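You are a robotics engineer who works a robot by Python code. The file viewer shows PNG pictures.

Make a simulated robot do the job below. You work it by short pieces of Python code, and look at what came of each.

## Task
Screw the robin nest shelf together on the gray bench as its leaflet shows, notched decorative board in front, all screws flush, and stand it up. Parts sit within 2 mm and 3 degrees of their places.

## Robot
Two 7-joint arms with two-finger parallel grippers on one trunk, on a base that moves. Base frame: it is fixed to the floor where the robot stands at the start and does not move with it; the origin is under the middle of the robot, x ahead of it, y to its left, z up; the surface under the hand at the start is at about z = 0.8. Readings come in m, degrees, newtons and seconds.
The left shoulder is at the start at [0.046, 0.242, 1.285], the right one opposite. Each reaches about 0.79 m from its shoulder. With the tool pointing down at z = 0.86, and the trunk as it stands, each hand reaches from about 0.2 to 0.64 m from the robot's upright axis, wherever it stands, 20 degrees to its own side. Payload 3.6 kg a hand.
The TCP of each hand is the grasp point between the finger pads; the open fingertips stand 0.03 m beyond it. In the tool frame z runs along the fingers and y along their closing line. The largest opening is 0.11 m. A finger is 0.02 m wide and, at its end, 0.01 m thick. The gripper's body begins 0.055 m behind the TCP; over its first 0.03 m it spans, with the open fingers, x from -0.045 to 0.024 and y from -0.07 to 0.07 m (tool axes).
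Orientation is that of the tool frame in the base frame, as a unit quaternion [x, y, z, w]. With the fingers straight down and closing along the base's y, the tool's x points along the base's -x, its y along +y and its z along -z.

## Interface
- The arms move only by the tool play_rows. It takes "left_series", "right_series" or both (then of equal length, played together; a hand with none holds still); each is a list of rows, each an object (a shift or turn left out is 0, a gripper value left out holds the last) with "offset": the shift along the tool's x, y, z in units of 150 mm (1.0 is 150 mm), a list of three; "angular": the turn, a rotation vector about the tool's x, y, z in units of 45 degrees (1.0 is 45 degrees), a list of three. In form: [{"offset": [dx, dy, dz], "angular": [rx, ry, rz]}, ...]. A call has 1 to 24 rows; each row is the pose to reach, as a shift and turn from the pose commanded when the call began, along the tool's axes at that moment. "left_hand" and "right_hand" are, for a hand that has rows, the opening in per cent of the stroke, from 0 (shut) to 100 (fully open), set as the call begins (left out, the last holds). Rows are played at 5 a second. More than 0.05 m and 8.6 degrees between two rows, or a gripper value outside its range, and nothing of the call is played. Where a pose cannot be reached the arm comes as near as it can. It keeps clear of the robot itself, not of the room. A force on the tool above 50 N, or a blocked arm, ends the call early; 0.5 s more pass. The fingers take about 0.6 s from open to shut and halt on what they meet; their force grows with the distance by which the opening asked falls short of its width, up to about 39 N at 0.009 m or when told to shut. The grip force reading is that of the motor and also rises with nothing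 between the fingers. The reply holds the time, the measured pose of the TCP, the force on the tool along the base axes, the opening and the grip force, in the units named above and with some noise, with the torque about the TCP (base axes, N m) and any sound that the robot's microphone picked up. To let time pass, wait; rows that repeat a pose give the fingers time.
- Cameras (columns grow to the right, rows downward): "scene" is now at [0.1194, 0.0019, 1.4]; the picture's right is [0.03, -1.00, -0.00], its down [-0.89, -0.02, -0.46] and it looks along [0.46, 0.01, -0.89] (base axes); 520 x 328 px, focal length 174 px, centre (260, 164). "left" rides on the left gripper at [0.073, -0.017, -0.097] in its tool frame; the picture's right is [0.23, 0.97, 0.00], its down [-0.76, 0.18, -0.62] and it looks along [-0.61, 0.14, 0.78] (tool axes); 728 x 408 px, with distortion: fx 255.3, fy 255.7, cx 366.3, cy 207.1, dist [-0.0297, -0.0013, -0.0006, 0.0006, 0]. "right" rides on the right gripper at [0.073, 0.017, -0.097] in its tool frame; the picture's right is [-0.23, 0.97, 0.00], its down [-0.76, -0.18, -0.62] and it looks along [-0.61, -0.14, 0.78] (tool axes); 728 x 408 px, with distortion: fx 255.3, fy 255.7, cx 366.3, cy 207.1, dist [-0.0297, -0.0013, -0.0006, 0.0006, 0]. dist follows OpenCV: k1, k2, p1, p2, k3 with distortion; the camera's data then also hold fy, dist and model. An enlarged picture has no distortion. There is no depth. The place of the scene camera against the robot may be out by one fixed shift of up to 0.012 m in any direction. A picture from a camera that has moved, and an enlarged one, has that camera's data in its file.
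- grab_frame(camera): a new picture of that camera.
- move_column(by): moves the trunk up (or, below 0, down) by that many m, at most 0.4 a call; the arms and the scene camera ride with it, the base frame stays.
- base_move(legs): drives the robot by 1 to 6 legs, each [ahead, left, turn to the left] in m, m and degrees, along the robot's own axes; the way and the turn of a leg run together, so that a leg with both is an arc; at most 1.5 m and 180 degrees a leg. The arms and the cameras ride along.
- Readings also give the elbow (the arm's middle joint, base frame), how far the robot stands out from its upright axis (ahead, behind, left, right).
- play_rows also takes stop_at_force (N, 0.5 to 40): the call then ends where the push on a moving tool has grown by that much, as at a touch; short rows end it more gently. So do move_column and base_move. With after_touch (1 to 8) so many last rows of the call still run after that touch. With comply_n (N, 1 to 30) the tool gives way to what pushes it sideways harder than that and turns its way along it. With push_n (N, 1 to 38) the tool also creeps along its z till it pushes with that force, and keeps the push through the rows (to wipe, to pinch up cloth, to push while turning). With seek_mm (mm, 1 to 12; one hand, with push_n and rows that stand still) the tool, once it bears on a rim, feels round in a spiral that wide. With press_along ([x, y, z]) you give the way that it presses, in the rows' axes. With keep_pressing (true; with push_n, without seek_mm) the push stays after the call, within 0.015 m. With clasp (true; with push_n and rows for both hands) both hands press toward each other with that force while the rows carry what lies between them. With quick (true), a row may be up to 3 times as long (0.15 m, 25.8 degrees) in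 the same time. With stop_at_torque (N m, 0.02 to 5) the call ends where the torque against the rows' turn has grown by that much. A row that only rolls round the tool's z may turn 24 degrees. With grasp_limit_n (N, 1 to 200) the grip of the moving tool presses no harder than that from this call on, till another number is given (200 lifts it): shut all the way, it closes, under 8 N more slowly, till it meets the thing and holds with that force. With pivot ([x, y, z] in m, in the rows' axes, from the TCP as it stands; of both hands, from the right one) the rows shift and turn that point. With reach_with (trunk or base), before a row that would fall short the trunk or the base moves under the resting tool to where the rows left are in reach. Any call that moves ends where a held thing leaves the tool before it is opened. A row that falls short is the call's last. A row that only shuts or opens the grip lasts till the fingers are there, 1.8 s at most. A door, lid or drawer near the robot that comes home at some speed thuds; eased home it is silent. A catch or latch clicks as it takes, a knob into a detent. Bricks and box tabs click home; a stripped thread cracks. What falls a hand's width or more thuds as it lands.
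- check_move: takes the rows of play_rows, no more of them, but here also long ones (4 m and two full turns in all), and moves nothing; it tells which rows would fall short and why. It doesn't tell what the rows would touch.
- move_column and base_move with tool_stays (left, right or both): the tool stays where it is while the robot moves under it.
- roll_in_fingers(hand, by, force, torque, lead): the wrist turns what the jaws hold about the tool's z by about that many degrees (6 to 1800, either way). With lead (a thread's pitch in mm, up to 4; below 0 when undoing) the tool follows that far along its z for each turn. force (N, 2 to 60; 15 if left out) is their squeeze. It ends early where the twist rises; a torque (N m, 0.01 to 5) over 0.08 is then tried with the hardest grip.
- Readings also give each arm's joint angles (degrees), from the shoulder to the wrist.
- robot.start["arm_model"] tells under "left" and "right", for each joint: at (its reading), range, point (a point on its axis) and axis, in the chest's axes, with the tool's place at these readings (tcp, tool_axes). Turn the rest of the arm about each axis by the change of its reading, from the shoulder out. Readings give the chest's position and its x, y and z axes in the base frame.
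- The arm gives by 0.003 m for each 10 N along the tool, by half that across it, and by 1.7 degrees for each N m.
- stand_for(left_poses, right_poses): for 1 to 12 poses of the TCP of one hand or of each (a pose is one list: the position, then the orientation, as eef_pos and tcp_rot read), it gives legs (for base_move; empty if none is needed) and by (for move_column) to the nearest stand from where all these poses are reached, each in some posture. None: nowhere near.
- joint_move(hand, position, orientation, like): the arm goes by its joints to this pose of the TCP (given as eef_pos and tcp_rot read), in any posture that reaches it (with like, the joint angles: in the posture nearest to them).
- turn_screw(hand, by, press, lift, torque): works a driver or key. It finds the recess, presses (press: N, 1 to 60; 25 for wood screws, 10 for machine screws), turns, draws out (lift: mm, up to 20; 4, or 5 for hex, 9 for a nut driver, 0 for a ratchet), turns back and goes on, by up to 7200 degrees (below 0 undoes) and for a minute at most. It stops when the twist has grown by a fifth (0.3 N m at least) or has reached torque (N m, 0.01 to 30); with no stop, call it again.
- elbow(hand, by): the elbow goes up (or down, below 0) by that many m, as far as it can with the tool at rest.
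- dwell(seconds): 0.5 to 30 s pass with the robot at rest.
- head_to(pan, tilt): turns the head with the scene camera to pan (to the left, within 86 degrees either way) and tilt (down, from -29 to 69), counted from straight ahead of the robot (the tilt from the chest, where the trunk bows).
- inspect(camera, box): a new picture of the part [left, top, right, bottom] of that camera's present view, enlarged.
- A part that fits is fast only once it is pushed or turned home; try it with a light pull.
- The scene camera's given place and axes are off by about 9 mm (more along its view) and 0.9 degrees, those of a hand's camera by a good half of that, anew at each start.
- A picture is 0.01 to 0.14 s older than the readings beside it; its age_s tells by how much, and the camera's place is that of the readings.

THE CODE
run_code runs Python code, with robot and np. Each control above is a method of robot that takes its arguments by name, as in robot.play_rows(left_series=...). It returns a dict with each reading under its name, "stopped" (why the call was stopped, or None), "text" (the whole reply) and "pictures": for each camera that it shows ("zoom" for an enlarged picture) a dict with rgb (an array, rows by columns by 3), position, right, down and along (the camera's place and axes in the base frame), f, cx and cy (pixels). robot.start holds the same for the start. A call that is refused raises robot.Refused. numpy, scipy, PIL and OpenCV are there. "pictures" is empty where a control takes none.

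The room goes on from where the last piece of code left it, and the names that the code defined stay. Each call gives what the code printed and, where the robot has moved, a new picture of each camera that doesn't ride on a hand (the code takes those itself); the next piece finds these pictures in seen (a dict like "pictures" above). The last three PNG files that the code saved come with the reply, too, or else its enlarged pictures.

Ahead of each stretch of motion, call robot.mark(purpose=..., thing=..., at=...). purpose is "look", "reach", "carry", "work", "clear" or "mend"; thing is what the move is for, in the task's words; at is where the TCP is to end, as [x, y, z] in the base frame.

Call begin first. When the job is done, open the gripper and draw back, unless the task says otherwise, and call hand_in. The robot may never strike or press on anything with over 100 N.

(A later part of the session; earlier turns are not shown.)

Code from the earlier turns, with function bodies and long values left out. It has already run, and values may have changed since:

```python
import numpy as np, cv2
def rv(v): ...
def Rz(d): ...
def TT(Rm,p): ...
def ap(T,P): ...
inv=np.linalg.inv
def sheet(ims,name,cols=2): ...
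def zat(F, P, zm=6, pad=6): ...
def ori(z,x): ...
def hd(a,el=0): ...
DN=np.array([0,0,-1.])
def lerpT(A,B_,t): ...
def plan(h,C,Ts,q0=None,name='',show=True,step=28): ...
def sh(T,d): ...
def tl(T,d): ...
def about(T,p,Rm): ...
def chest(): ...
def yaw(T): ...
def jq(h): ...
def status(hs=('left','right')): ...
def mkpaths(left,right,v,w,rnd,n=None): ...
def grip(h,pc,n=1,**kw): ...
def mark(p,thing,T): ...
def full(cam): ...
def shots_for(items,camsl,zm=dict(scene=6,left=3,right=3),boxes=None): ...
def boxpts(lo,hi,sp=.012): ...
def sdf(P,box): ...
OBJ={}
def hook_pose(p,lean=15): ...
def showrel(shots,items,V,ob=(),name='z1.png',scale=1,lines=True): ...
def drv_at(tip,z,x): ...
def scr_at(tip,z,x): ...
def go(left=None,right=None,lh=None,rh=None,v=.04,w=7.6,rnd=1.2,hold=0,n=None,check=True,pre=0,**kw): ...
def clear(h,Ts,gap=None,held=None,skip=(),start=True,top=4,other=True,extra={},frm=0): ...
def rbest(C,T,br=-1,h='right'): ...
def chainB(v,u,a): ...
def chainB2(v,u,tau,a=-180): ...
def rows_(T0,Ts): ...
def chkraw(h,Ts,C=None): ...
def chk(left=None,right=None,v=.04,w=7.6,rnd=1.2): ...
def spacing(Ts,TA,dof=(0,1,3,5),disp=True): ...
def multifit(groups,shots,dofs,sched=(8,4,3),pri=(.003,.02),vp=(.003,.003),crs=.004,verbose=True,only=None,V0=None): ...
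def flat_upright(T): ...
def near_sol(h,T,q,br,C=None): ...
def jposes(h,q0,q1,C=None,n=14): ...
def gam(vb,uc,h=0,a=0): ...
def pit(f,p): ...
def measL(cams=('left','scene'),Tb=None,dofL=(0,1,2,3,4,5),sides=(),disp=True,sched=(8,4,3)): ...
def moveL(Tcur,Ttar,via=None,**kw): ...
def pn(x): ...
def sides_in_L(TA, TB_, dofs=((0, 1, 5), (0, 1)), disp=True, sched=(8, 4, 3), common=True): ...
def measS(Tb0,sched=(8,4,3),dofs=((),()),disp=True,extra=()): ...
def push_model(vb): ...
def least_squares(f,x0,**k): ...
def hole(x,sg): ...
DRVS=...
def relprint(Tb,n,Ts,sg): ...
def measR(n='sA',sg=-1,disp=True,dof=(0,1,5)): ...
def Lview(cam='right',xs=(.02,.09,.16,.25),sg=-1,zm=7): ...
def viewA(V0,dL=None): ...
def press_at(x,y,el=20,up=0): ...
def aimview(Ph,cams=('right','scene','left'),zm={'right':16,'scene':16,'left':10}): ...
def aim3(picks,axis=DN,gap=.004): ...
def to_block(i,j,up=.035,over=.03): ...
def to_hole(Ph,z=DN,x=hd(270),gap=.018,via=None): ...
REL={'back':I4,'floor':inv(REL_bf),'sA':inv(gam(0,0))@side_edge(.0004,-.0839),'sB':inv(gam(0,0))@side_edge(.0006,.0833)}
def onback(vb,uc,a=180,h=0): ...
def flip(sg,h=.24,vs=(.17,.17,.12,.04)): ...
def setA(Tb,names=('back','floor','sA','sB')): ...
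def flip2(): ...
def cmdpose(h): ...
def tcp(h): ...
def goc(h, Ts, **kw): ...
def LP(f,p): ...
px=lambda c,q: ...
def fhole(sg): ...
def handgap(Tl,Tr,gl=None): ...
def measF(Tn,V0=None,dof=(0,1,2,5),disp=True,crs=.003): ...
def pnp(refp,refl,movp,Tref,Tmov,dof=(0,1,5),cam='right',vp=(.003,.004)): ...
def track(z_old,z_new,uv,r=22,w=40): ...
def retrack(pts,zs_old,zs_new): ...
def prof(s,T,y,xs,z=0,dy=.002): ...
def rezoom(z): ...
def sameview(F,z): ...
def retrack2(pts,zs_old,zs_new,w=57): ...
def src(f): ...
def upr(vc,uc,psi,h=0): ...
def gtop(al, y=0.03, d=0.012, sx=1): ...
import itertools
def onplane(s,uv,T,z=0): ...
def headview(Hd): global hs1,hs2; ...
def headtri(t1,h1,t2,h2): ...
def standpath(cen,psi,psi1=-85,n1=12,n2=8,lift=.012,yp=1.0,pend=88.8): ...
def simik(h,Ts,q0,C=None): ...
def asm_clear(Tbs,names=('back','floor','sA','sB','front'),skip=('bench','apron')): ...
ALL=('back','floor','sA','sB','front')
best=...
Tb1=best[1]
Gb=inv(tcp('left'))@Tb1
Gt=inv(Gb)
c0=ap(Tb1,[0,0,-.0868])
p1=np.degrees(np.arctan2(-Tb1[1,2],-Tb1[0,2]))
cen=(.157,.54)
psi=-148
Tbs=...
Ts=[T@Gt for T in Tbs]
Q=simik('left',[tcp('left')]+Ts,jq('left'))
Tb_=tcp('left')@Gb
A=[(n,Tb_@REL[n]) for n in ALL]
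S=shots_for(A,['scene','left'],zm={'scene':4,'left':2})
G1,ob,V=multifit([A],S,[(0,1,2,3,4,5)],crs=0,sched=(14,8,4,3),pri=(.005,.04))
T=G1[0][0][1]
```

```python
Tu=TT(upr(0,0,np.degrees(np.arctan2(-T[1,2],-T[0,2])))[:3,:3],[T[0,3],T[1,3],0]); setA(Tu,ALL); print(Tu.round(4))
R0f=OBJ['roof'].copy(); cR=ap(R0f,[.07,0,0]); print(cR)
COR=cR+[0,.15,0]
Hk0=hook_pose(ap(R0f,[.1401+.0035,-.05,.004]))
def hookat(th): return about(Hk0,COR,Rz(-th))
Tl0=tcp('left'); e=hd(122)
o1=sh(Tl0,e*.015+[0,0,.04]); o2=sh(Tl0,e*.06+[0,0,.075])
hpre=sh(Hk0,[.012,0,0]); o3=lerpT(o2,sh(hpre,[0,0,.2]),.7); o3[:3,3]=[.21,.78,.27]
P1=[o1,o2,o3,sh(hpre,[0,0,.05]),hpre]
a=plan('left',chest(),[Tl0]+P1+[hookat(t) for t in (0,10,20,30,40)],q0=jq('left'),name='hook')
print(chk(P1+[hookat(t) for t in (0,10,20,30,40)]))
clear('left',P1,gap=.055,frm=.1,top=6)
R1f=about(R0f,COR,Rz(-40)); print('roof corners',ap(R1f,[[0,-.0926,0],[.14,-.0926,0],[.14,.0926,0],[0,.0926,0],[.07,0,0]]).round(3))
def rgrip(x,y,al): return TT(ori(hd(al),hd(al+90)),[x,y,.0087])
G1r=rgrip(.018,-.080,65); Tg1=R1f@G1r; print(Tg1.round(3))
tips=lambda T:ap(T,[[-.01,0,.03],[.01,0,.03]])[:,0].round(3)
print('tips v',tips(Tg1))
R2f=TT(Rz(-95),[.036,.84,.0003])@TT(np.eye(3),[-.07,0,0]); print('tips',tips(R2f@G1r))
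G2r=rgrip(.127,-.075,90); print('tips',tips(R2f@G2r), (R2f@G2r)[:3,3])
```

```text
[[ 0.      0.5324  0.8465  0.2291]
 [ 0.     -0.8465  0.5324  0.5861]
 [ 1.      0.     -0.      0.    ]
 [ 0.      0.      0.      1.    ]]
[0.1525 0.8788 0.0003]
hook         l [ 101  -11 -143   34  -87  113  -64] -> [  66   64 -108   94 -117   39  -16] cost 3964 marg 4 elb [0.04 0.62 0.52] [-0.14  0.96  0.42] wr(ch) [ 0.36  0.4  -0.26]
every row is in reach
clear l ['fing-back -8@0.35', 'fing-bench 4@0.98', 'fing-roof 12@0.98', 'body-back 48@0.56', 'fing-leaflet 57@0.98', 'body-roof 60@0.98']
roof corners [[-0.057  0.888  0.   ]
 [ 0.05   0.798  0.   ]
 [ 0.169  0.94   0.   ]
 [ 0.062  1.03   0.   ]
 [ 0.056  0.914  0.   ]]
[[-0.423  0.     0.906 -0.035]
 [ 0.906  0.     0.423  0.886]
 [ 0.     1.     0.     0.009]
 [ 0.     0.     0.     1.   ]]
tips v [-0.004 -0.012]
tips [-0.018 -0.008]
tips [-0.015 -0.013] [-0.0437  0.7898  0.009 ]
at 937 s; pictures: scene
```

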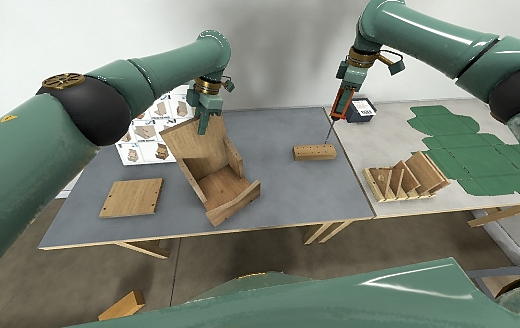

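```python
o1=sh(Tl0,e*.02+[0,0,.04]); o2=sh(Tl0,e*.11+[0,0,.07])
o3=lerpT(o2,hpre,.5); o3[:3,3]=[.20,.78,.27]
P1=[o1,o2,o3,sh(hpre,[0,0,.06]),hpre]
HK=[hookat(t) for t in (0,10,20,30,40)]
Q=simik('left',[Tl0]+P1+HK,jq('left')); print(Q.min(0).round(0),Q.max(0).round(0),Q[-1].round(0),np.abs(Q[:,5]).min())
print(chk(P1+HK))
clear('left',P1,gap=.055,frm=.05,top=6)
# on to the first grip
He=HK[-1]; back1=tl(Tg1,[0,0,-.06])
k1=sh(He,[.006,-.005,.04]); k2=TT(ori(hd(0,-50),hd(50)),[-.02,.86,.10]); k3=sh(tl(Tg1,[0,0,-.07]),[0,0,.015])
OBJ['roof']=R1f
P2=[k1,k2,k3,tl(Tg1,[0,0,-.045]),Tg1]
Q2=simik('left',[He]+P2,Q[-1]); print(Q2.min(0).round(0),Q2.max(0).round(0),Q2[-1].round(0),np.abs(Q2[:,5]).min())
clear('left',[He]+P2,gap=.055,start=False,frm=.1,top=6)
OBJ['roof']=R0f
print(chk(P1+HK+P2))
```

```text
[  48.   -4. -144.   35.   79. -143. -169.] [ 100.   62.  -77.   94.  149.  -21. -132.] [  90.   55. -144.   94.   82.  -21. -169.] 21.256702690818976
every row is in reach
clear l ['fing-bench 4@1.00', 'fing-roof 12@1.00', 'fing-back 12@0.29', 'body-back 41@0.55', 'cam-back 55@0.06', 'fing-leaflet 57@1.00']
[   5.   49. -144.   76.  -37. -128. -169.] [ 97.  89. -92. 124.  86. -21. 105.] [  15.   50.  -95.   76.  -25. -117.  103.] 21.40957900068281
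clear l ['fing-roof 1@0.74', 'fing-bench 4@0.99', 'fing-apron 24@0.99', 'body-roof 36@0.99', 'body-bench 66@1.00', 'cam-roof 81@0.99']
every row is in reach
at 937 s; pictures: scene
```

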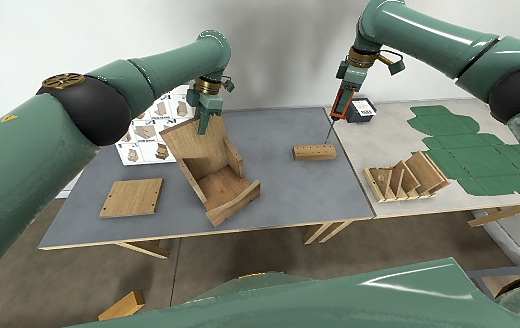

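```python
def hookp(p,lean,xh):
    Rm=ori(hd(0,-90+lean),hd(xh)); return TT(Rm,np.array(p)-Rm@[-.01 if xh==0 else .01,0,.03])
for lean,xh in ((15,0),(8,0),(3,0),(15,180),(10,180)):
    Hk0=hookp(ap(R0f,[.1401+.0035*lean/15,-.05,.004]),lean,xh); hpre=sh(Hk0,[.012,0,0])
    if xh==0:
        o3=lerpT(o2,hpre,.5); o3[:3,3]=[.20,.78,.27]; P1=[o1,o2,o3,sh(hpre,[0,0,.06]),hpre]
    else:
        P1=[o1,o2,TT(ori(DN,hd(20)),[.19,.76,.30]),TT(ori(hd(0,-82),hd(110)),[.22,.81,.19]),sh(hpre,[0,0,.05]),hpre]
    HK=[hookat(t) for t in (0,10,20,30,40)]
    Q=simik('left',[Tl0]+P1+HK,jq('left')); print(lean,xh,Q.min(0).round(0),Q.max(0).round(0),Q[-1].round(0),np.abs(Q[:,5]).min().round(0))
    He=HK[-1]; k1=sh(He,[.006,-.005,.04]); k2=TT(ori(hd(0,-50),hd(50 if xh==0 else 125)),[-.04,.86,.11]); k3=sh(tl(Tg1,[0,0,-.08]),[0,0,.012])
    P2=[k1,k2,k3,tl(Tg1,[0,0,-.05]),Tg1]
    Q2=simik('left',[He]+P2,Q[-1]); print('     ',Q2.min(0).round(0),Q2.max(0).round(0),Q2[-1].round(0),np.abs(Q2[:,5]).min().round(0))
    print('     ',chk(P1+HK+P2)[:200])
```

```text
15 0 [  48.   -4. -144.   35.   79. -143. -169.] [ 100.   62.  -77.   94.  149.  -21. -132.] [  90.   55. -144.   94.   82.  -21. -169.] 21.0
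      [   8.   49. -144.   76.  -36. -134. -169.] [ 97.  93. -98. 127.  86. -21. 110.] [  19.   49. -102.   76.  -19. -121.  107.] 21.0
      every row is in reach
8 0 [  51.   -4. -144.   35.   84. -143. -169.] [ 100.   61.  -79.   92.  149.  -30. -132.] [  91.   52. -144.   92.   90.  -30. -169.] 30.0
      [  10.   49. -144.   76.  -36. -136. -169.] [  98.   93. -100.  127.   92.  -26.  112.] [  20.   49. -105.   76.  -17. -123.  108.] 26.0
      every row is in reach
3 0 [  53.   -4.  -99.   35.   85. -143. -168.] [ 100.   59.  -80.   91.  149.  -67. -132.] [  53.   59.  -86.   91.   85.  -67. -168.] 67.0
      [  -5.   49.  -96.   76.  -41. -120. -168.] [ 56.  92. -77. 127.  89. -29.  98.] [   5.   50.  -80.   76.  -38. -108.   96.] 29.0
      every row is in reach
15 180 [  70.   -4. -114.   35.   82. -143. -151.] [100.  64. -93.  94. 150. -37.  40.] [  70.   64. -114.   94.   83.  -37.    5.] 37.0
      [  10.   49. -124.   76.  -26. -137.    5.] [  75.   92. -101.  128.   85.  -37.  113.] [  21.   49. -106.   76.  -15. -124.  109.] 37.0
      every row is in reach
10 180 [  71.   -4. -114.   35.   85. -143. -151.] [100.  61. -93.  93. 150. -44.  36.] [  71.   61. -114.   93.   85.  -44.    9.] 44.0
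      [  11.   49. -125.   76.  -26. -137.    9.] [  77.   92. -102.  128.   87.  -41.  113.] [  22.   49. -107.   76.  -14. -124.  110.] 41.0
      every row is in reach
at 937 s; pictures: scene
```

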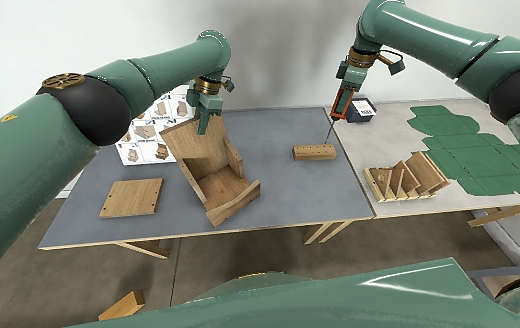

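```python
Hk0=hookp(ap(R0f,[.1401+.0025,-.05,.0045]),10,180); hpre=sh(Hk0,[.012,0,0])
mark('carry','nest shelf',sh(tcp('left'),[0,0,-.0015]))
go(left=[sh(tcp('left'),[0,0,-.002])],v=.003,n=2,check=False); status(['left'])
Tl0=tcp('left'); o1=sh(Tl0,e*.02+[0,0,.04]); o2=sh(Tl0,e*.11+[0,0,.072])
P1=[o1,o2,TT(ori(DN,hd(20)),[.19,.775,.30]),TT(ori(hd(0,-82),hd(110)),[.22,.82,.19]),sh(hpre,[0,0,.05]),sh(hpre,[0,0,.02])]
d=clear('left',P1,gap=.055,frm=.05,top=6); assert d>.008
mark('clear','nest shelf',o2)
go(left=P1[:2],lh=50,pre=2,v=.04)
mark('reach','roof',hpre)
go(left=P1[2:],v=.04,w=8.4); status()
Fl=full('left'); Fs=full('scene')
S=shots_for([('roof',R0f)],['scene','left'])
G1,ob,V=multifit([[('roof',R0f)]],S,[(0,1,5)],crs=0,sched=(8,4,3)); print(G1[0][0][1][:3,3].round(4),yaw(G1[0][0][1]))
showrel(S[:4],G1[0],V)
```

```text
l p [0.248  0.5724 0.2647] z [-0.232  0.37  -0.9  ] x [ 0.473 -0.765 -0.437] F [ 0.6 -0.3 -1.5] M [-0.01 -0.41 -0.03] gap 0.0174 39.2 q [  88   -4  -93   35  132 -138 -151]
clear l ['fing-back 12@0.20', 'fing-roof 16@1.00', 'fing-bench 25@1.00', 'body-back 60@0.48', 'fing-leaflet 64@1.00', 'cam-back 67@0.06']
l p [0.2403 0.8261 0.0557] z [ 0.177 -0.004 -0.984] x [-0.984 -0.005 -0.177] F [0.3 0.2 0. ] M [-0.01  0.01  0.03] gap 0.0554 0.1 q [  76   38 -112   56  107  -52   32]
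r p [0.2751 0.1302 0.3091] z [-0.006 -0.005 -1.   ] x [-0.501 -0.866  0.008] F [ 0.3  0.3 -2.3] M [-0.01 -0.    0.  ] gap 0.0421 39.1 q [  89   44  -82   71  123 -115    8]
multi 362 med mm 0.02 inl 0.98 {'left': [0.4, 0.7, 0.4, -0.1, -0.1, 0.4], 'scene': [0.4, 1.0, -0.7, 1.1, -0.2, -0.7]}
[0.083  0.8784 0.0003] 0.039700369809133315
at 949 s; pictures: scene, z1.png
```

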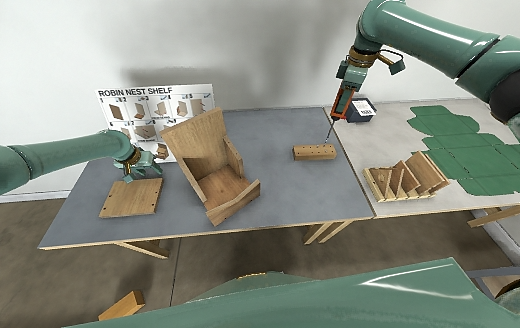

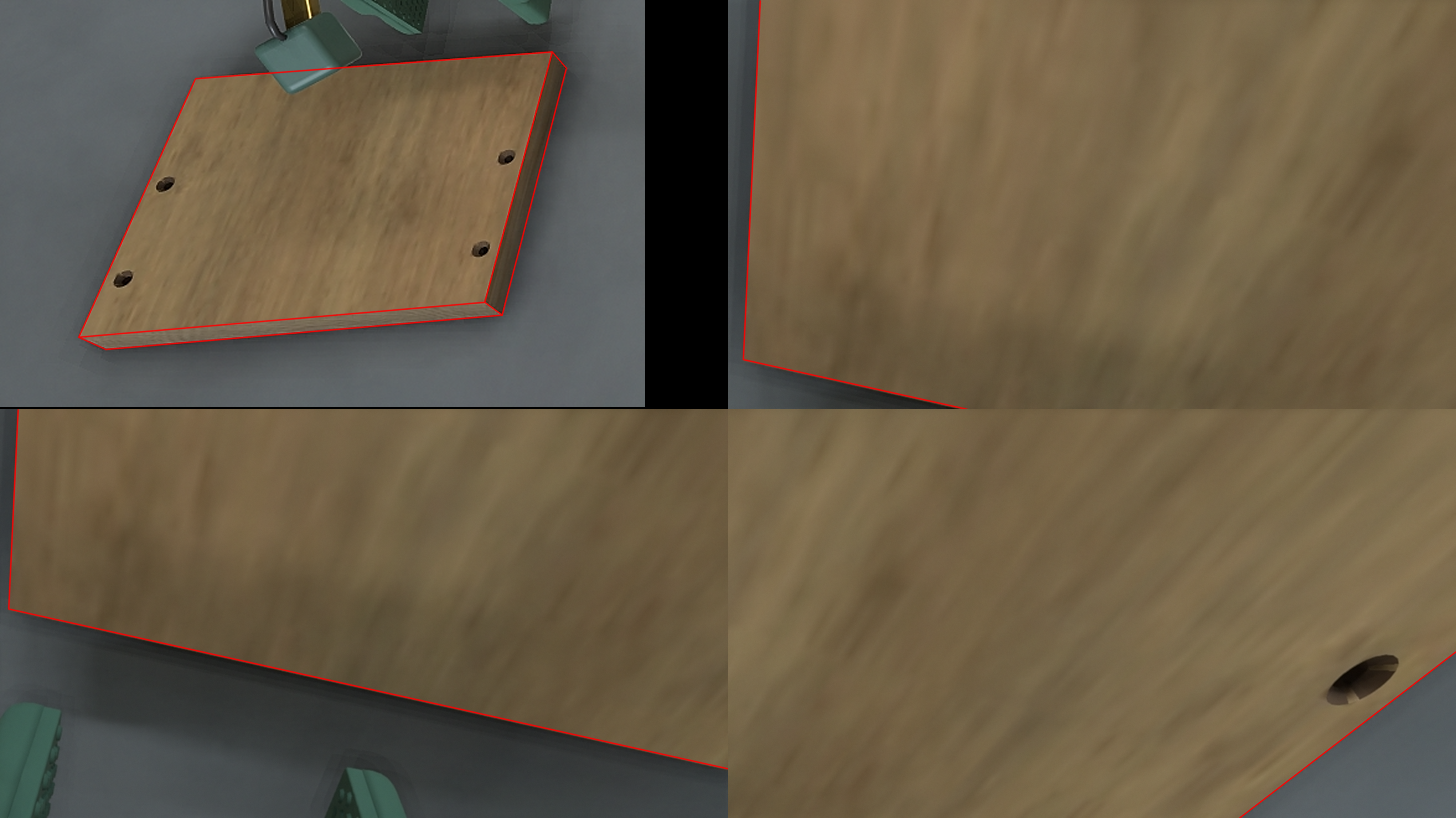

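```python
R0f=G1[0][0][1]; OBJ['roof']=R0f; cR=ap(R0f,[.07,0,0]); COR=cR+[0,.15,0]
Hk0=hookp(ap(R0f,[.1401+.0025,-.048,.0045]),10,180); hpre=sh(Hk0,[.010,0,0])
mark('work','roof',hookat(40))
go(left=[hpre,Hk0]+[hookat(t) for t in (7,14,21,28)],v=.012,w=3); status(['left'])
def fitroof(T0,cams=('scene','left'),dof=(0,1,5),sched=(20,10,4,3),crs=0,show_=True):
    S=shots_for([('roof',T0)],list(cams),zm={'scene':5,'left':1.5,'right':3})
    G,ob,V=multifit([[('roof',T0)]],S,[dof],crs=crs,sched=sched,pri=(.01,.1)); T=G[0][0][1]
    print('roof centre',ap(T,[.07,0,0]).round(4),'yaw %.1f'%yaw(T),'n',T[:3,2].round(3))
    if show_: showrel(S[:4],G[0],V)
    return T,V
Rn,V=fitroof(about(R0f,COR,Rz(-28))); print('planned',ap(about(R0f,COR,Rz(-28)),[.07,0,0]).round(4))
```

```text
l p [0.1288 0.8192 0.037 ] z [ 0.159 -0.078 -0.984] x [-0.869  0.462 -0.177] F [ 1.1 -0.9 -0.3] M [ 0.02 -0.05 -0.03] gap 0.0554 0.0 q [  76   54 -117   85   89  -44   20]
multi 202 med mm 0.02 inl 0.95 {'left': [0.4, -0.2, 0.7, -0.1, -0.1, -0.1], 'scene': [0.7, 0.4, -0.6, -0.2, -0.2, -0.0]}
roof centre [0.0856 0.8995 0.0003] yaw -28.0 n [0. 0. 1.]
planned [0.0826 0.896  0.0003]
at 952 s; pictures: scene, z1.png
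```

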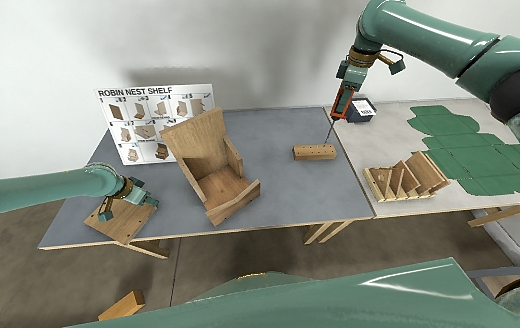

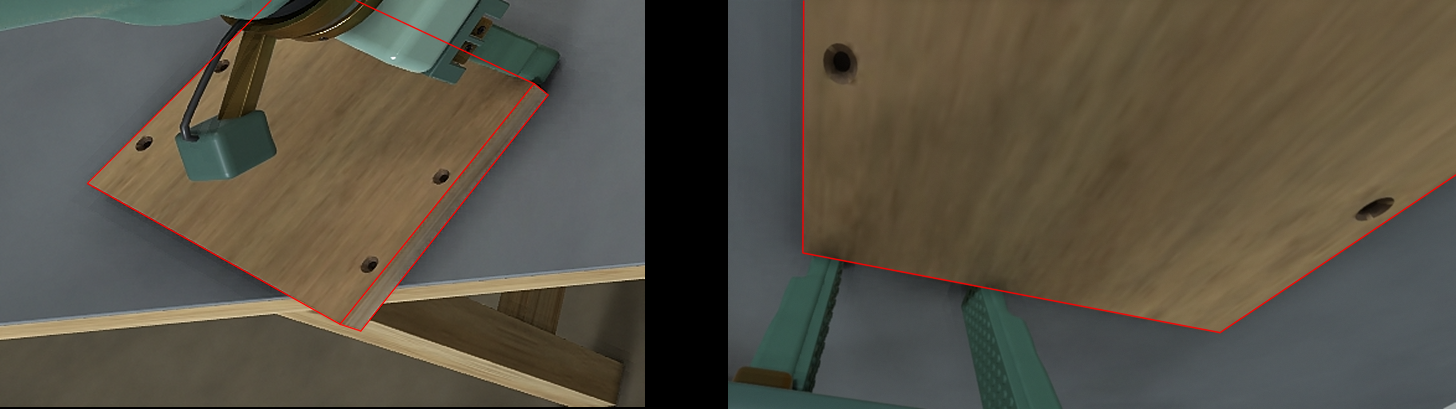

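```python
OBJ['roof']=Rn; Hc=tcp('left'); R1=Rn.copy()
COR2=ap(R1,[.07,.07,0])
go(left=[about(Hc,COR2,Rz(-t)) for t in (5,10)],v=.008,w=2.5); status(['left'])
Rn,V=fitroof(about(R1,COR2,Rz(-9)),sched=(30,20,10,4,3)); print('planned',ap(about(R1,COR2,Rz(-10)),[.07,0,0]).round(4), 'hand yaw',yaw(tcp('left')))
print('tips in roof',(ap(inv(Rn)@tcp('left'),[[.01,-.0277,.017],[.01,.0277,.017]])*1e3).round(1))
```

```text
l p [0.1052 0.8189 0.0357] z [ 0.141 -0.107 -0.984] x [-0.774  0.608 -0.177] F [-0.1  0.1  0.2] M [-0.    0.02  0.02] gap 0.0554 0.1 q [  75   57 -118   89   88  -43   10]
multi 196 med mm 0.03 inl 0.97 {'left': [0.6, -0.1, 0.8, 0.1, 0.0, -0.7], 'scene': [0.5, 0.2, -0.5, 0.8, 0.2, 0.3]}
roof centre [0.0739 0.9075 0.0003] yaw -36.2 n [0. 0. 1.]
planned [0.0754 0.9062 0.0003] hand yaw 141.87758911272093
tips in roof [[139.9 -80.3  16.8]
 [141.7 -25.   17. ]]
at 954 s; pictures: scene, z1.png
```

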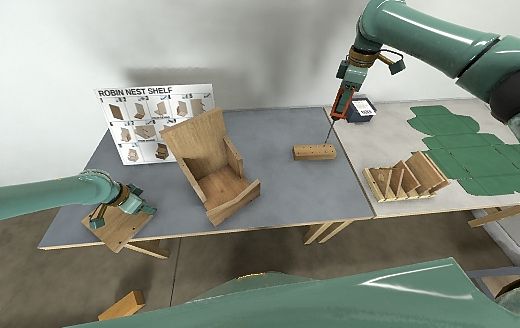

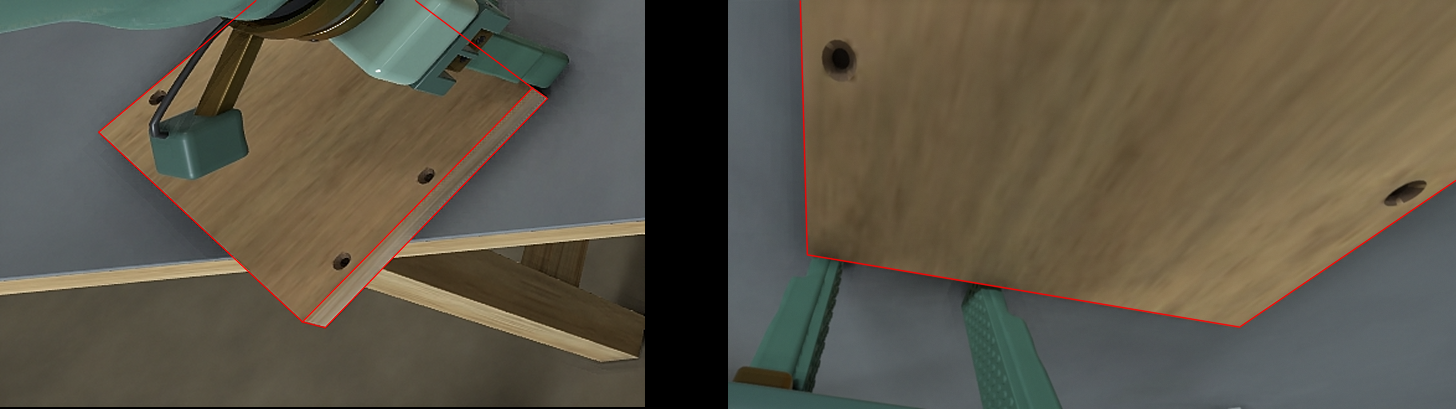

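```python
def hookstep(Rr,dth,Rc=.075,Rr_=.099,inward=0):
    H=tcp('left'); pl=np.array([.01,-.031,.017]); P=ap(H,pl); out=[]; Rk=Rr.copy(); n=max(2,int(round(dth/2))); th0=yaw(H)-yaw(Rr)
    for i in range(n):
        d=dth/n; loc=ap(inv(Rk),P); dy=-(loc[1]); 
        k=(Rr_+dy)/(Rc+dy)*.95
        C=ap(Rk,[.07,Rc,0]); P=C+Rz(-d*k)@(P-C)+Rk[:3,1]*inward/n; P[2]=ap(H,pl)[2]
        Rk=about(Rk,ap(Rk,[.07,Rr_,0]),Rz(-d))
        Rm=Rz(yaw(Rk)+th0-yaw(H))@H[:3,:3]; out.append(TT(Rm,P-Rm@pl))
    return out,Rk
Ts,Rk=hookstep(Rn,22)
print('pred',ap(Rk,[.07,0,0]).round(4),yaw(Rk),(ap(inv(Rk)@Ts[-1],[[.01,-.0277,.017],[.01,.0277,.017]])*1e3).round(1))
print(chk(Ts[1::2]+[Ts[-1]]))
```

```text
pred [0.0482 0.9352 0.0003] -58.21176767082558 [[143.5 -82.7  16.8]
 [145.3 -27.3  17. ]]
every row is in reach
at 954 s; pictures: scene
```

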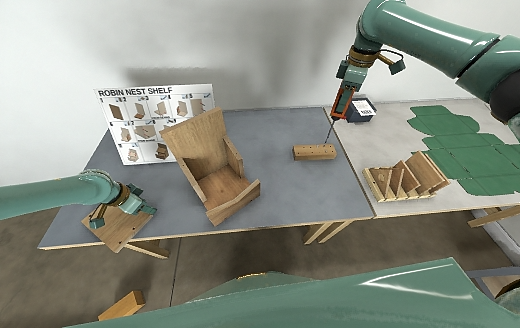

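```python
def hookstep(Rr,dth,Rc=.075,Rr_=.099,inward=0):
    H=tcp('left'); pl=np.array([.01,-.031,.017]); P=ap(H,pl); out=[]; Rk=Rr.copy(); n=max(2,int(round(dth/2))); th0=yaw(H)-yaw(Rr)
    for i in range(n):
        d=dth/n; loc=ap(inv(Rk),P); dy=-(loc[1]); k=(Rr_+dy)/(Rc+dy)
        C=ap(Rk,[.07,Rc,0]); P=C+Rz(-d*k)@(P-C)+Rk[:3,1]*inward/n; P[2]=ap(H,pl)[2]
        Rk=about(Rk,ap(Rk,[.07,Rr_,0]),Rz(-d))
        Rm=Rz(yaw(Rk)+th0-yaw(H))@H[:3,:3]; out.append(TT(Rm,P-Rm@pl))
    return out,Rk
Ts,Rk=hookstep(Rn,22,Rc=.08)
print('pred',ap(Rk,[.07,0,0]).round(4),yaw(Rk),(ap(inv(Rk)@Ts[-1],[[.01,-.0277,.017],[.01,.0277,.017]])*1e3).round(1))
mark('work','roof',Ts[-1])
go(left=Ts[1::2]+[Ts[-1]],v=.01,w=3); status(['left'])
Rp=Rn.copy(); Rn,V=fitroof(Rk,sched=(30,20,10,4,3)); OBJ['roof']=Rn
dc=ap(Rn,[.07,0,0])-ap(Rp,[.07,0,0]); print('R',np.linalg.norm(dc)/np.radians(yaw(Rp)-yaw(Rn)),'dir',np.degrees(np.arctan2(dc[1],dc[0])),180+(yaw(Rp)+yaw(Rn))/2)
print('tips in roof',(ap(inv(Rn)@tcp('left'),[[.01,-.0277,.017],[.01,.0277,.017]])*1e3).round(1))
```

```text
pred [0.0482 0.9352 0.0003] -58.21176767082558 [[139.9 -83.3  16.8]
 [141.7 -27.9  17. ]]
l p [0.0424 0.8415 0.037 ] z [ 0.087 -0.155 -0.984] x [-0.489  0.854 -0.178] F [ 1.2 -0.6  0.1] M [-0.02  0.01  0.04] gap 0.0554 0.1 q [  75   66 -121   96   90  -41  -19]
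multi 161 med mm 0.03 inl 0.97 {'left': [0.3, -0.3, 0.9, -0.1, -0.2, 0.3], 'scene': [0.1, 0.9, 0.3, 0.2, -0.4, -0.5]}
roof centre [0.0493 0.9369 0.0003] yaw -57.7 n [0. 0. 1.]
R 0.10189550937880479 dir 129.8163164028285 133.02233287786584
tips in roof [[139.  -84.1  18.2]
 [141.4 -28.8  18.1]]
at 956 s; pictures: scene, z1.png
```

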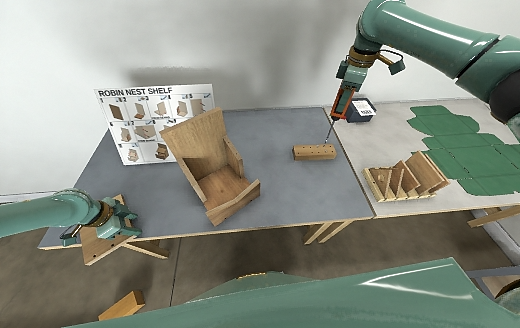

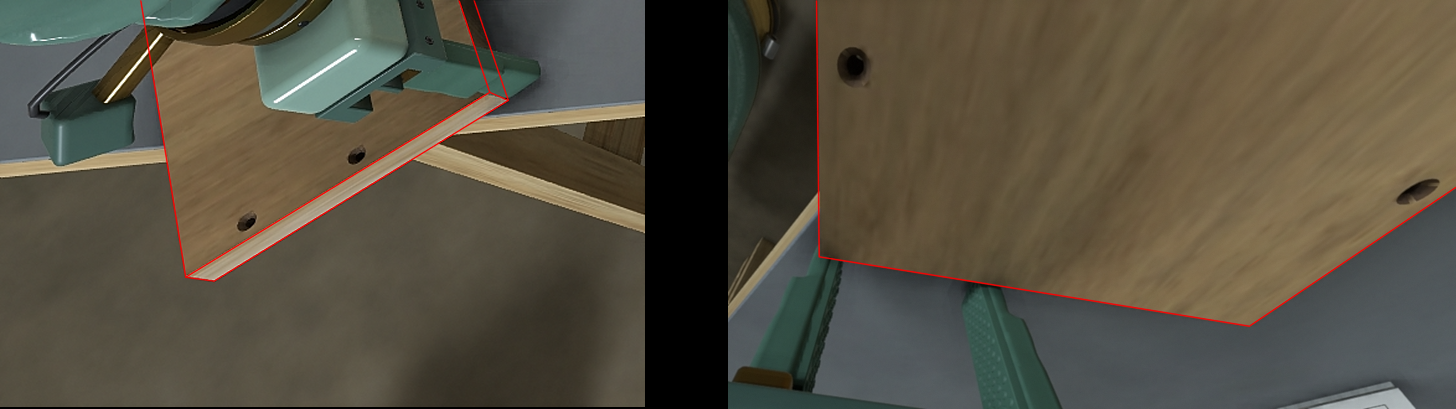

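```python
Ts,Rk=hookstep(Rn,32,Rc=.10,Rr_=.106)
print('pred',ap(Rk,[.07,0,0]).round(4),yaw(Rk),(ap(inv(Rk)@Ts[-1],[[.01,-.0277,.017],[.01,.0277,.017]])*1e3).round(1))
Ts=[sh(T,[0,0,-.001]) for T in Ts]
mark('work','roof',Ts[-1])
go(left=Ts[1::2],v=.01,w=3); status(['left'])
Rp=Rn.copy(); Rn,V=fitroof(Rk,sched=(30,20,10,4,3)); OBJ['roof']=Rn
print('tips in roof',(ap(inv(Rn)@tcp('left'),[[.01,-.0277,.017],[.01,.0277,.017]])*1e3).round(1))
```

```text
pred [0.033  0.993  0.0003] -89.74356657344278 [[139.  -85.3  18.2]
 [141.4 -30.   18.1]]
l p [-0.0246  0.9143  0.0358] z [-0.008 -0.176 -0.984] x [ 0.038  0.984 -0.176] F [ 0.3 -0.7  1.7] M [-0.07 -0.16 -0.04] gap 0.0554 0.1 q [  71   77 -119   94  105  -44  -73]
multi 188 med mm 0.03 inl 0.99 {'left': [0.6, -0.6, -0.4, 0.1, 0.5, -1.1], 'scene': [0.5, 1.2, 0.1, -0.1, -0.3, 0.9]}
roof centre [0.039  0.9888 0.0003] yaw -92.2 n [0. 0. 1.]
tips in roof [[140.1 -88.4  17.1]
 [140.1 -33.   17. ]]
at 959 s; pictures: scene, z1.png
```

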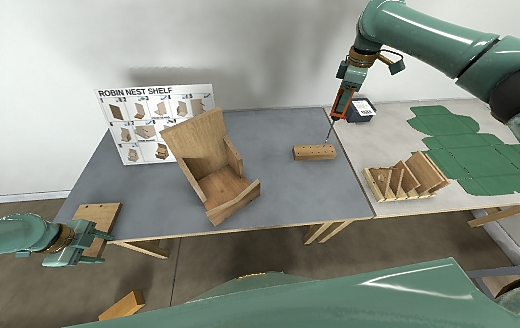

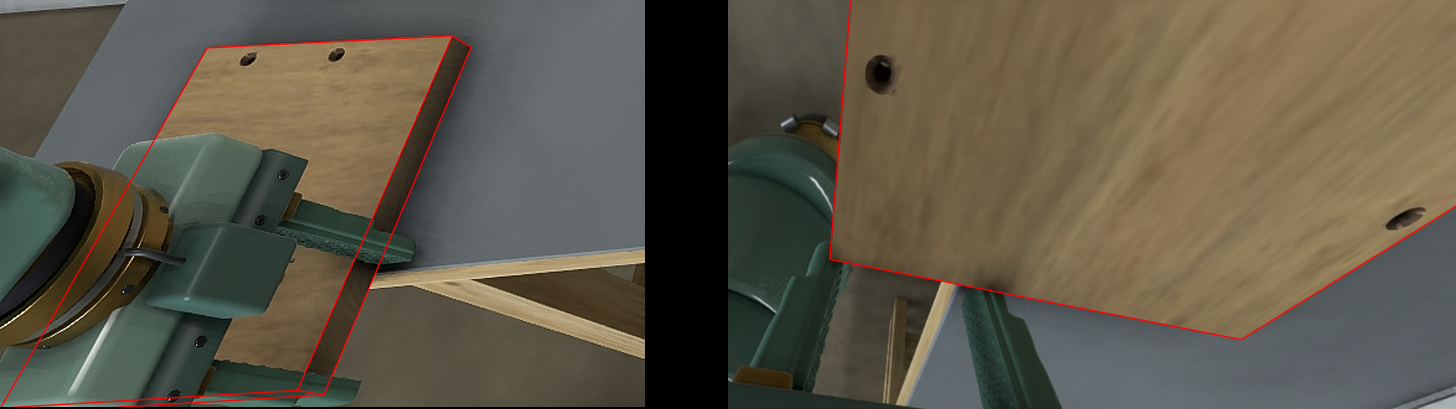

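```python
G2r=rgrip(.127,-.078,90); Tg2=Rn@G2r; print(Tg2.round(3),tips(Tg2))
H=tcp('left'); k1=sh(H,[-.01,-.014,.008]); pre2=tl(Tg2,[0,0,-.056])
k2=lerpT(H,pre2,.45); k2[:3,3]=[-.078,.893,.038]; k3=lerpT(H,pre2,.85); k3[:3,3]=[-.103,.912,.016]
P2=[k1,k2,k3,pre2]
Q=simik('left',[H]+P2+[Tg2],jq('left')); print(Q.min(0).round(0),Q.max(0).round(0),Q[-1].round(0),np.abs(Q[:,5]).min().round(0))
print(chk(P2+[Tg2])); d=clear('left',P2,gap=.055,frm=.12,top=6); clear('left',[pre2,Tg2],gap=.055,start=False)
```

```text
[[ 0.039  0.     0.999 -0.041]
 [ 0.999  0.    -0.039  0.935]
 [ 0.     1.     0.     0.009]
 [ 0.     0.     0.     1.   ]] [-0.012 -0.011]
[   7.   55. -121.   57.  -65. -113.  -73.] [ 72.  88. -98. 109. 105. -13. 126.] [  15.   55. -100.   57.  -56. -106.  122.] 13.0
every row is in reach
clear l ['fing-roof 18@0.14', 'fing-bench 18@0.14', 'body-roof 72@0.21', 'fing-apron 76@0.64', 'cam-roof 93@0.17', 'body-bench 100@0.14']
clear l ['fing-bench 11@0.83', 'fing-roof 19@0.33', 'fing-apron 31@0.83', 'body-roof 40@0.83']
at 959 s; pictures: scene
```

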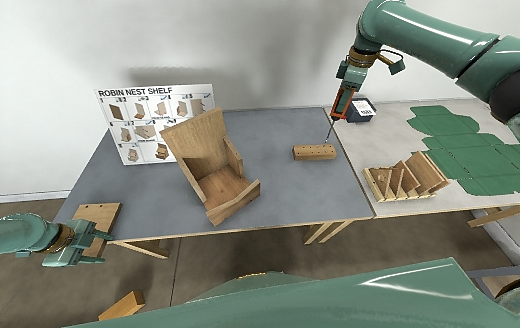

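```python
A=[(n,Tu@REL[n]) for n in ALL]; S=shots_for(A,['scene'],zm={'scene':5})
G1,ob,V=multifit([A],S,[(0,1,5)],crs=0,sched=(10,6,4,3),vp=(.0015,.0015)); Tu=G1[0][0][1]; setA(Tu,ALL); print(Tu[:3,3].round(4),np.degrees(np.arctan2(-Tu[1,2],-Tu[0,2])))
Trf=Tu@REL['roof']; Th=Trf@G2r; print(Th.round(3))
nr=Trf[:3,2]; ds=Trf[:3,0]
c1=sh(Tg2,[-.004,0,.03]); c2=lerpT(Tg2,Th,.35); c2[:3,3]=[-.03,.86,.16]
c3=lerpT(Tg2,Th,.85); c3[:3,3]=Th[:3,3]+ds*.05+nr*.06+hd(122)*.07
c4=sh(Th,ds*.018+nr*.016)
P3=[c1,c2,c3,c4]
Q3=simik('left',[Tg2]+P3+[Th],Q[-1]); print(Q3.min(0).round(0),Q3.max(0).round(0),Q3[-1].round(0),np.abs(Q3[:,5]).min().round(0))
print(chk(P2+[Tg2]+P3+[Th]))
HP={'roof':ap(inv(G2r),boxpts([0,-.0926,0],[.14,.0926,.0174],.008))}
clear('left',[Tg2]+P3,gap=.0174,held=HP,skip=('roof',),start=False,frm=.1,top=7)
def rhole(x,sg): return ap(Trf,[x,sg*.0836,.0174])
for x,sg in itertools.product((.0275,.0773),(-1,1)):
    for xh in (-90,-45,0,30):
        z=-nr; xv=hd(xh)
        print(x,sg,xh,rbest(chest(),scr_at(rhole(x,sg)+nr*.03,z,xv)),rbest(chest(),drv_at(rhole(x,sg),z,xv)))
```

```text
multi 1444 med mm 0.18 inl 0.76 {'scene': [-0.2, 0.9, 0.4, 1.7, 2.7, -2.1]}
[0.2312 0.5851 0.    ] -147.96260980653463
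[[ 0.787 -0.314  0.53   0.087]
 [ 0.493 -0.196 -0.848  0.587]
 [ 0.37   0.929 -0.     0.139]
 [ 0.     0.     0.     1.   ]]
[  15.   51. -111.   57. -109. -106.   56.] [  54.   82. -100.  118.  -56.  -49.  122.] [  54.   51. -111.   96. -109.  -51.   75.] 49.0
every row is in reach
clear l ['roof-back -7@0.68', 'roof-sB1 16@1.00', 'roof-sB 16@1.00', 'roof-sA1 16@1.00', 'roof-sB2 16@1.00', 'roof-sA 16@1.00', 'roof-sA2 16@1.00']
0.0275 -1 -90 [110, -5, -91, 93, 115, -95, 40] m18 [98, -7, -90, 89, 104, -98, 38] m16
0.0275 -1 -45 [110, -5, -91, 93, 115, -95, -2] m18 [98, -7, -90, 89, 104, -98, -4] m16
0.0275 -1 0 [110, -5, -91, 94, 115, -95, -46] m18 [98, -7, -90, 89, 103, -98, -48] m16
0.0275 -1 30 [110, -4, -91, 94, 115, -95, -78] m19 [98, -7, -90, 89, 103, -98, -80] m16
0.0275 1 -90 [120, 19, -107, 102, 117, -76, 15] m40 [108, 17, -103, 97, 107, -78, 16] m40
0.0275 1 -45 [120, 19, -107, 102, 117, -76, -27] m40 [108, 17, -103, 97, 107, -78, -26] m40
0.0275 1 0 [120, 19, -107, 102, 117, -76, -71] m40 [108, 17, -103, 97, 106, -78, -70] m40
0.0275 1 30 [120, 19, -107, 102, 117, -76, -103] m40 [108, 17, -103, 97, 106, -78, -102] m40
0.0773 -1 -90 [109, -1, -90, 106, 112, -97, 50] m22 [96, -3, -91, 101, 101, -100, 48] m20
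0.0773 -1 -45 [109, -2, -90, 106, 112, -97, 8] m21 [96, -3, -91, 102, 101, -100, 6] m20
0.0773 -1 0 [109, -1, -90, 106, 112, -97, -36] m22 [96, -3, -91, 102, 101, -100, -38] m20
0.0773 -1 30 [109, -1, -90, 106, 112, -97, -68] m22 [96, -3, -91, 102, 101, -100, -70] m20
0.0773 1 -90 [120, 24, -107, 114, 112, -76, 23] m30 [107, 22, -104, 110, 101, -78, 24] m34
0.0773 1 -45 [120, 24, -107, 114, 112, -76, -19] m30 [107, 22, -104, 110, 101, -78, -18] m34
0.0773 1 0 [120, 24, -107, 114, 112, -76, -63] m30 [107, 22, -104, 110, 101, -78, -62] m34
0.0773 1 30 [120, 24, -107, 114, 112, -76, -95] m30 [107, 22, -104, 110, 101, -78, -94] m34
at 959 s; pictures: scene, 2097_zoom.png, 2098_zoom.png, 2099_zoom.png
```

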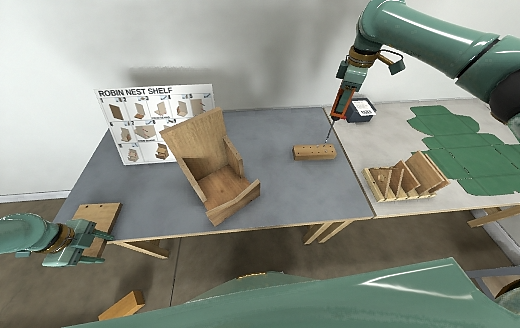

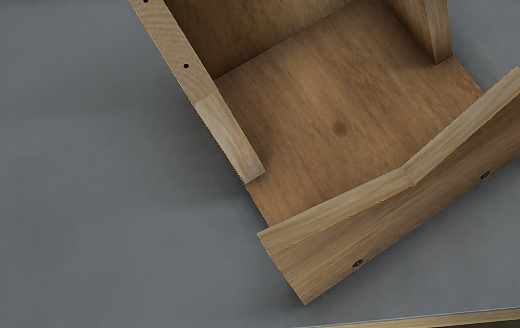

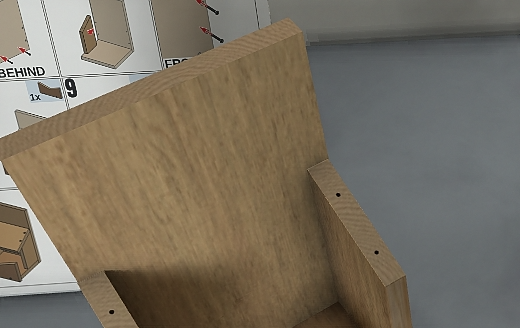

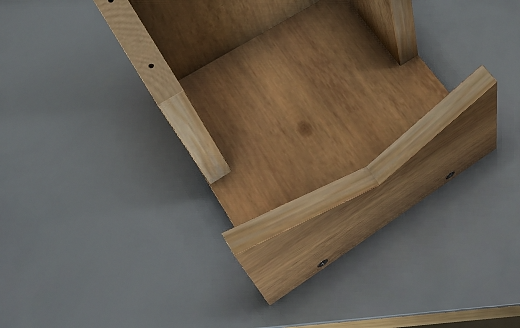

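```python
mark('reach','roof',Tg2)
go(left=P2,v=.03); status(['left'])
Fl=full('left'); Pc=ap(Rn,[[.1401,-.0926,0],[.1401,-.0926,.0174],[.0773,-.0836,0]])
sl=zat(Fl,np.r_[Pc,ap(Rn,[[.1,-.0926,0],[.127,-.04,-.03]])],zm=2.5); print(sl.proj(Pc).round(0))
S=shots_for([('roof',Rn)],['left'],zm={'left':1.5})
G,ob,V=multifit([[('roof',Rn)]],S,[(0,1,2,5)],crs=0,sched=(14,8,4,3),vp=(.0001,.0001),pri=(.004,.01)); print(((G[0][0][1]@inv(Rn))@np.r_[Tg2[:3,3],1])[:3]-Tg2[:3,3])
sheet([sl.rgb,Fl.rgb],'z2.png'); showrel(S[:2],G[0],V)
```

```text
l p [-0.0977  0.9368  0.0091] z [ 0.999 -0.035  0.004] x [0.035 0.999 0.005] F [-0.2 -0.1 -0.6] M [ 0.02 -0.01 -0.02] gap 0.0554 0.1 q [   5   55  -94   57  -56 -113  125]
[[374. 331.]
 [437. 342.]
 [428.  72.]]
multi 29 med mm 0.05 inl 1.00 {'left': [-0.0, -0.0, 0.0, -0.0, 0.0, -0.0]}
[-0.0001  0.0001  0.0011]
at 963 s; pictures: scene, z2.png, z1.png
```

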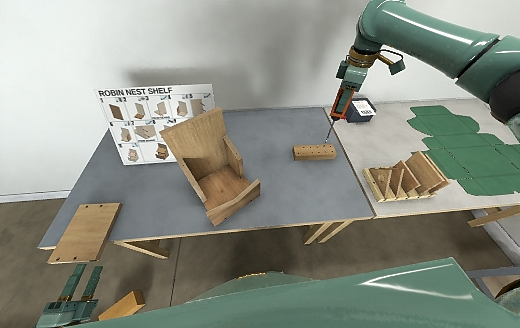

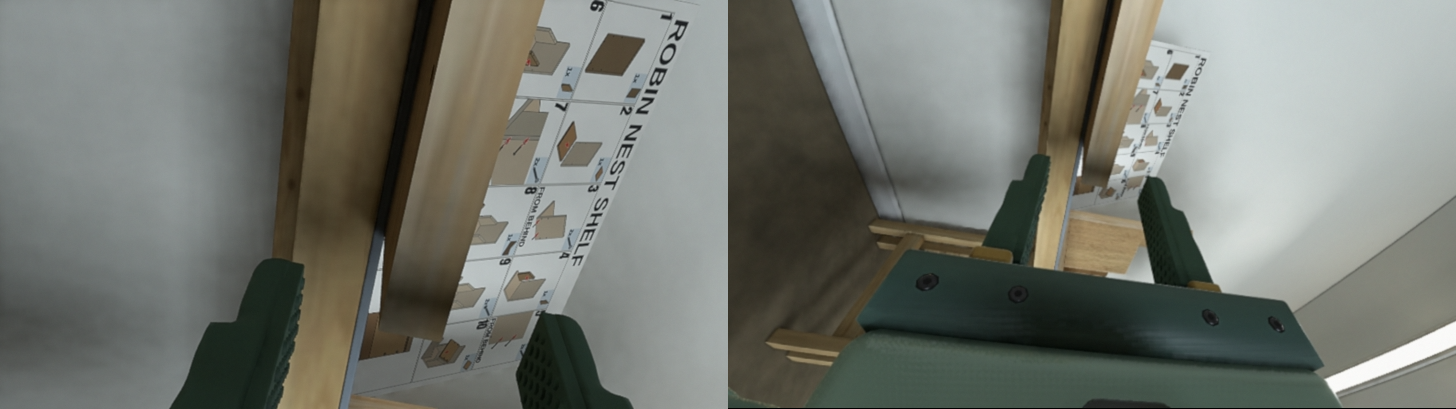

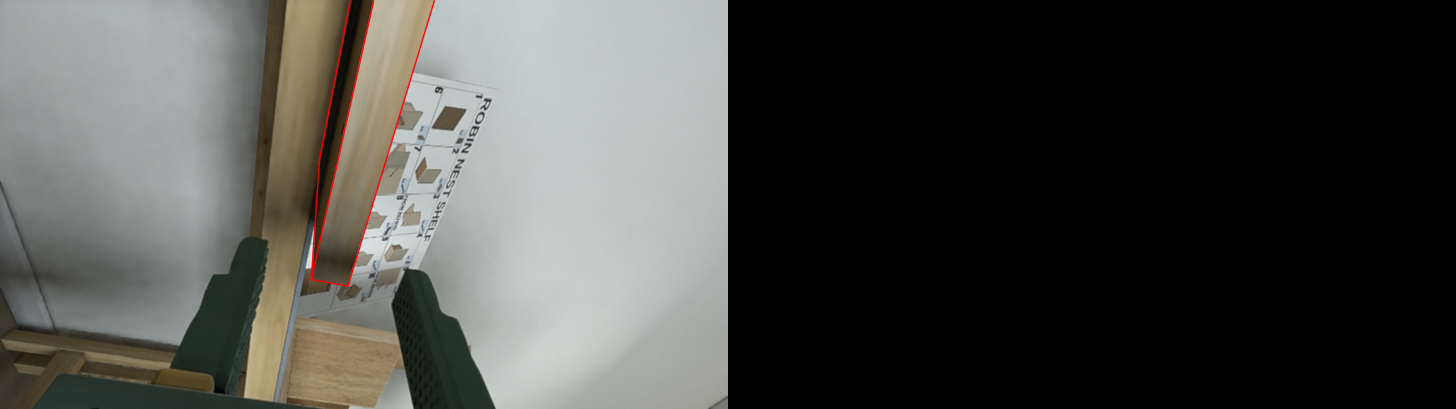

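```python
Tg2=sh(Rn@G2r,[0,0,.002])
go(left=[Tg2],v=.025); status(['left'])
grip('left',0); status(['left'])
Tl0=tcp('left'); Gr=inv(Tl0)@sh(Rn,[0,0,Tl0[2,3]-.009])
print(inv(Gr).round(4))
Th=Trf@inv(Gr)
c1=sh(Tl0,[-.003,0,.03]); c2=lerpT(Tl0,Th,.45); c2[:3,3]=[-.045,.86,.15]
c3=lerpT(Tl0,Th,.95); c3[:3,3]=Th[:3,3]+ds*.06+nr*.05+hd(122)*.10
c4=sh(Th,ds*.016+nr*.014); c35=sh(Th,ds*.03+nr*.03+hd(122)*.015)
P3=[c1,c2,c3,c35,c4]
HP={'roof':ap(Gr,boxpts([0,-.0926,0],[.14,.0926,.0174],.008))}
d=clear('left',P3,gap=.0174,held=HP,skip=('roof',),frm=.1,top=9); print(chk(P3))
Q3=simik('left',[Tl0]+P3+[Th],jq('left')); print(Q3.min(0).round(0),Q3.max(0).round(0),Q3[-1].round(0),np.abs(Q3[:,5]).min().round(0))
```

```text
l p [-0.0408  0.9345  0.0119] z [ 0.999 -0.042 -0.006] x [ 0.042  0.999 -0.004] F [-0.6  0.1 -0.8] M [0.01 0.02 0.03] gap 0.0554 0.0 q [  13   56  -96   59  -60 -103  120]
l p [-0.041   0.9348  0.0115] z [ 0.999 -0.043 -0.007] x [ 0.043  0.999 -0.003] F [1.  0.4 0.2] M [ 0.04 -0.03  0.05] gap 0.0173 38.9 q [  13   56  -96   58  -60 -103  120]
[[-1.     -0.0027  0.0036  0.1272]
 [ 0.0035  0.0073  1.     -0.0779]
 [-0.0027  1.     -0.0073  0.0087]
 [ 0.      0.      0.      1.    ]]
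clear l ['roof-back 10@0.62', 'roof-sB2 13@1.00', 'roof-sA2 14@1.00', 'roof-sB1 14@1.00', 'roof-sB 14@1.00', 'roof-sA1 14@1.00', 'roof-sA 14@1.00', 'fing-sA 26@1.00', 'fing-front 26@0.91']
every row is in reach
[  13.   52. -105.   59. -115. -103.   66.] [ 49.  81. -96. 114. -60. -44. 120.] [  49.   52. -103.   97. -115.  -47.   77.] 44.0
at 966 s; pictures: scene
```

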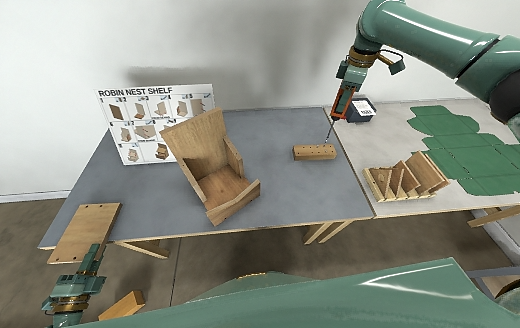

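```python
c2=lerpT(Tl0,Th,.55); c2[:3,3]=[-.06,.85,.15]
c3=lerpT(Tl0,Th,.99); c3[:3,3]=Th[:3,3]+ds*.07+nr*.055+hd(122)*.10
P3=[c1,c2,c3,c35,c4]
d=clear('left',P3,gap=.0174,held=HP,skip=('roof',),frm=.1,top=5)
xr=hd(-58); Tr_h=scr_at(rhole(.0773,1)+nr*.045,-nr,xr); Tr0=tcp('right')
m1=lerpT(Tr0,Tr_h,.5); m1[2,3]=Tr_h[2,3]+.005
PR=[m1,sh(Tr_h,nr*.02+hd(-58)*.02),Tr_h]
OBJ['roof']=c4@Gr
d2=clear('right',PR,held=DRVS,top=5,frm=.1); print(handgap(c4,Tr_h))
print(chk(P3,PR))
S_=mkpaths(P3,PR,.03,7.6,1.2,None)
mn=min(sdf(ap(b,DRVS['bit']),(a@Gr,[0,-.0926,0],[.14,.0926,.0174])).min() for a,b in zip(S_['left'],S_['right'])); print('bit-roof',mn)
```

```text
clear l ['roof-sB2 13@1.00', 'roof-sA2 14@0.98', 'roof-sB1 14@1.00', 'roof-sB 14@1.00', 'roof-sA1 14@0.98']
clear r ['bit-roof 29@1.00', 'bit-sB1 60@1.00', 'bit-sB 65@1.00', 'bit-sB2 87@1.00', 'bit-block 91@0.12']
[(151, 'fing', 'bit'), (179, 'fing', 'chuck'), (198, 'fing', 'drv')]
every row is in reach
bit-roof 0.02752505324651079
at 966 s; pictures: scene
```

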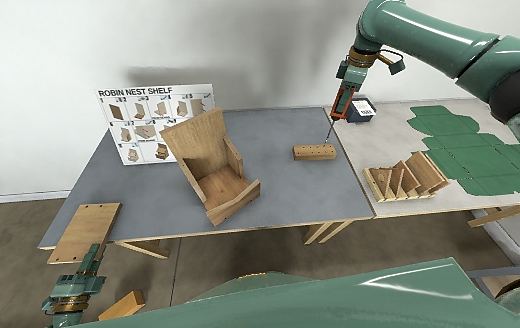

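```python
mark('carry','roof',Th)
go(left=[c1],v=.015); status(['left'])
Rl,V=fitroof(tcp('left')@Gr,dof=(0,1,2,3,4,5),sched=(10,6,4,3))
cn=np.array([[0,-.0926,0],[.14,-.0926,0],[.14,.0926,0],[0,.0926,0]])
print('corner vs grip model mm',((ap(Rl,cn)-ap(tcp('left')@Gr,cn))*1e3).round(1)); print('heights',ap(Rl,cn)[:,2].round(4))
```

```text
l p [-0.0442  0.9364  0.0413] z [ 0.999 -0.043 -0.009] x [ 0.043  0.999 -0.005] F [-0.3  0.9 -1.5] M [-0.06  0.12 -0.02] gap 0.0173 39.1 q [  13   63  -96   69  -60 -102  116]
multi 346 med mm 0.03 inl 0.99 {'left': [-0.1, -0.2, 0.2, -0.1, 0.2, -0.4], 'scene': [-0.1, 0.0, -0.3, -0.1, -0.6, 0.2]}
roof centre [0.0343 0.9894 0.0309] yaw -92.4 n [0.01 0.01 1.  ]
corner vs grip model mm [[-1.3 -0.8 -1.2]
 [-1.7 -0.8 -0.1]
 [-1.7 -1.3 -1.4]
 [-1.4 -1.3 -2.5]]
heights [0.0311 0.0325 0.0308 0.0293]
at 967 s; pictures: scene, z1.png
```

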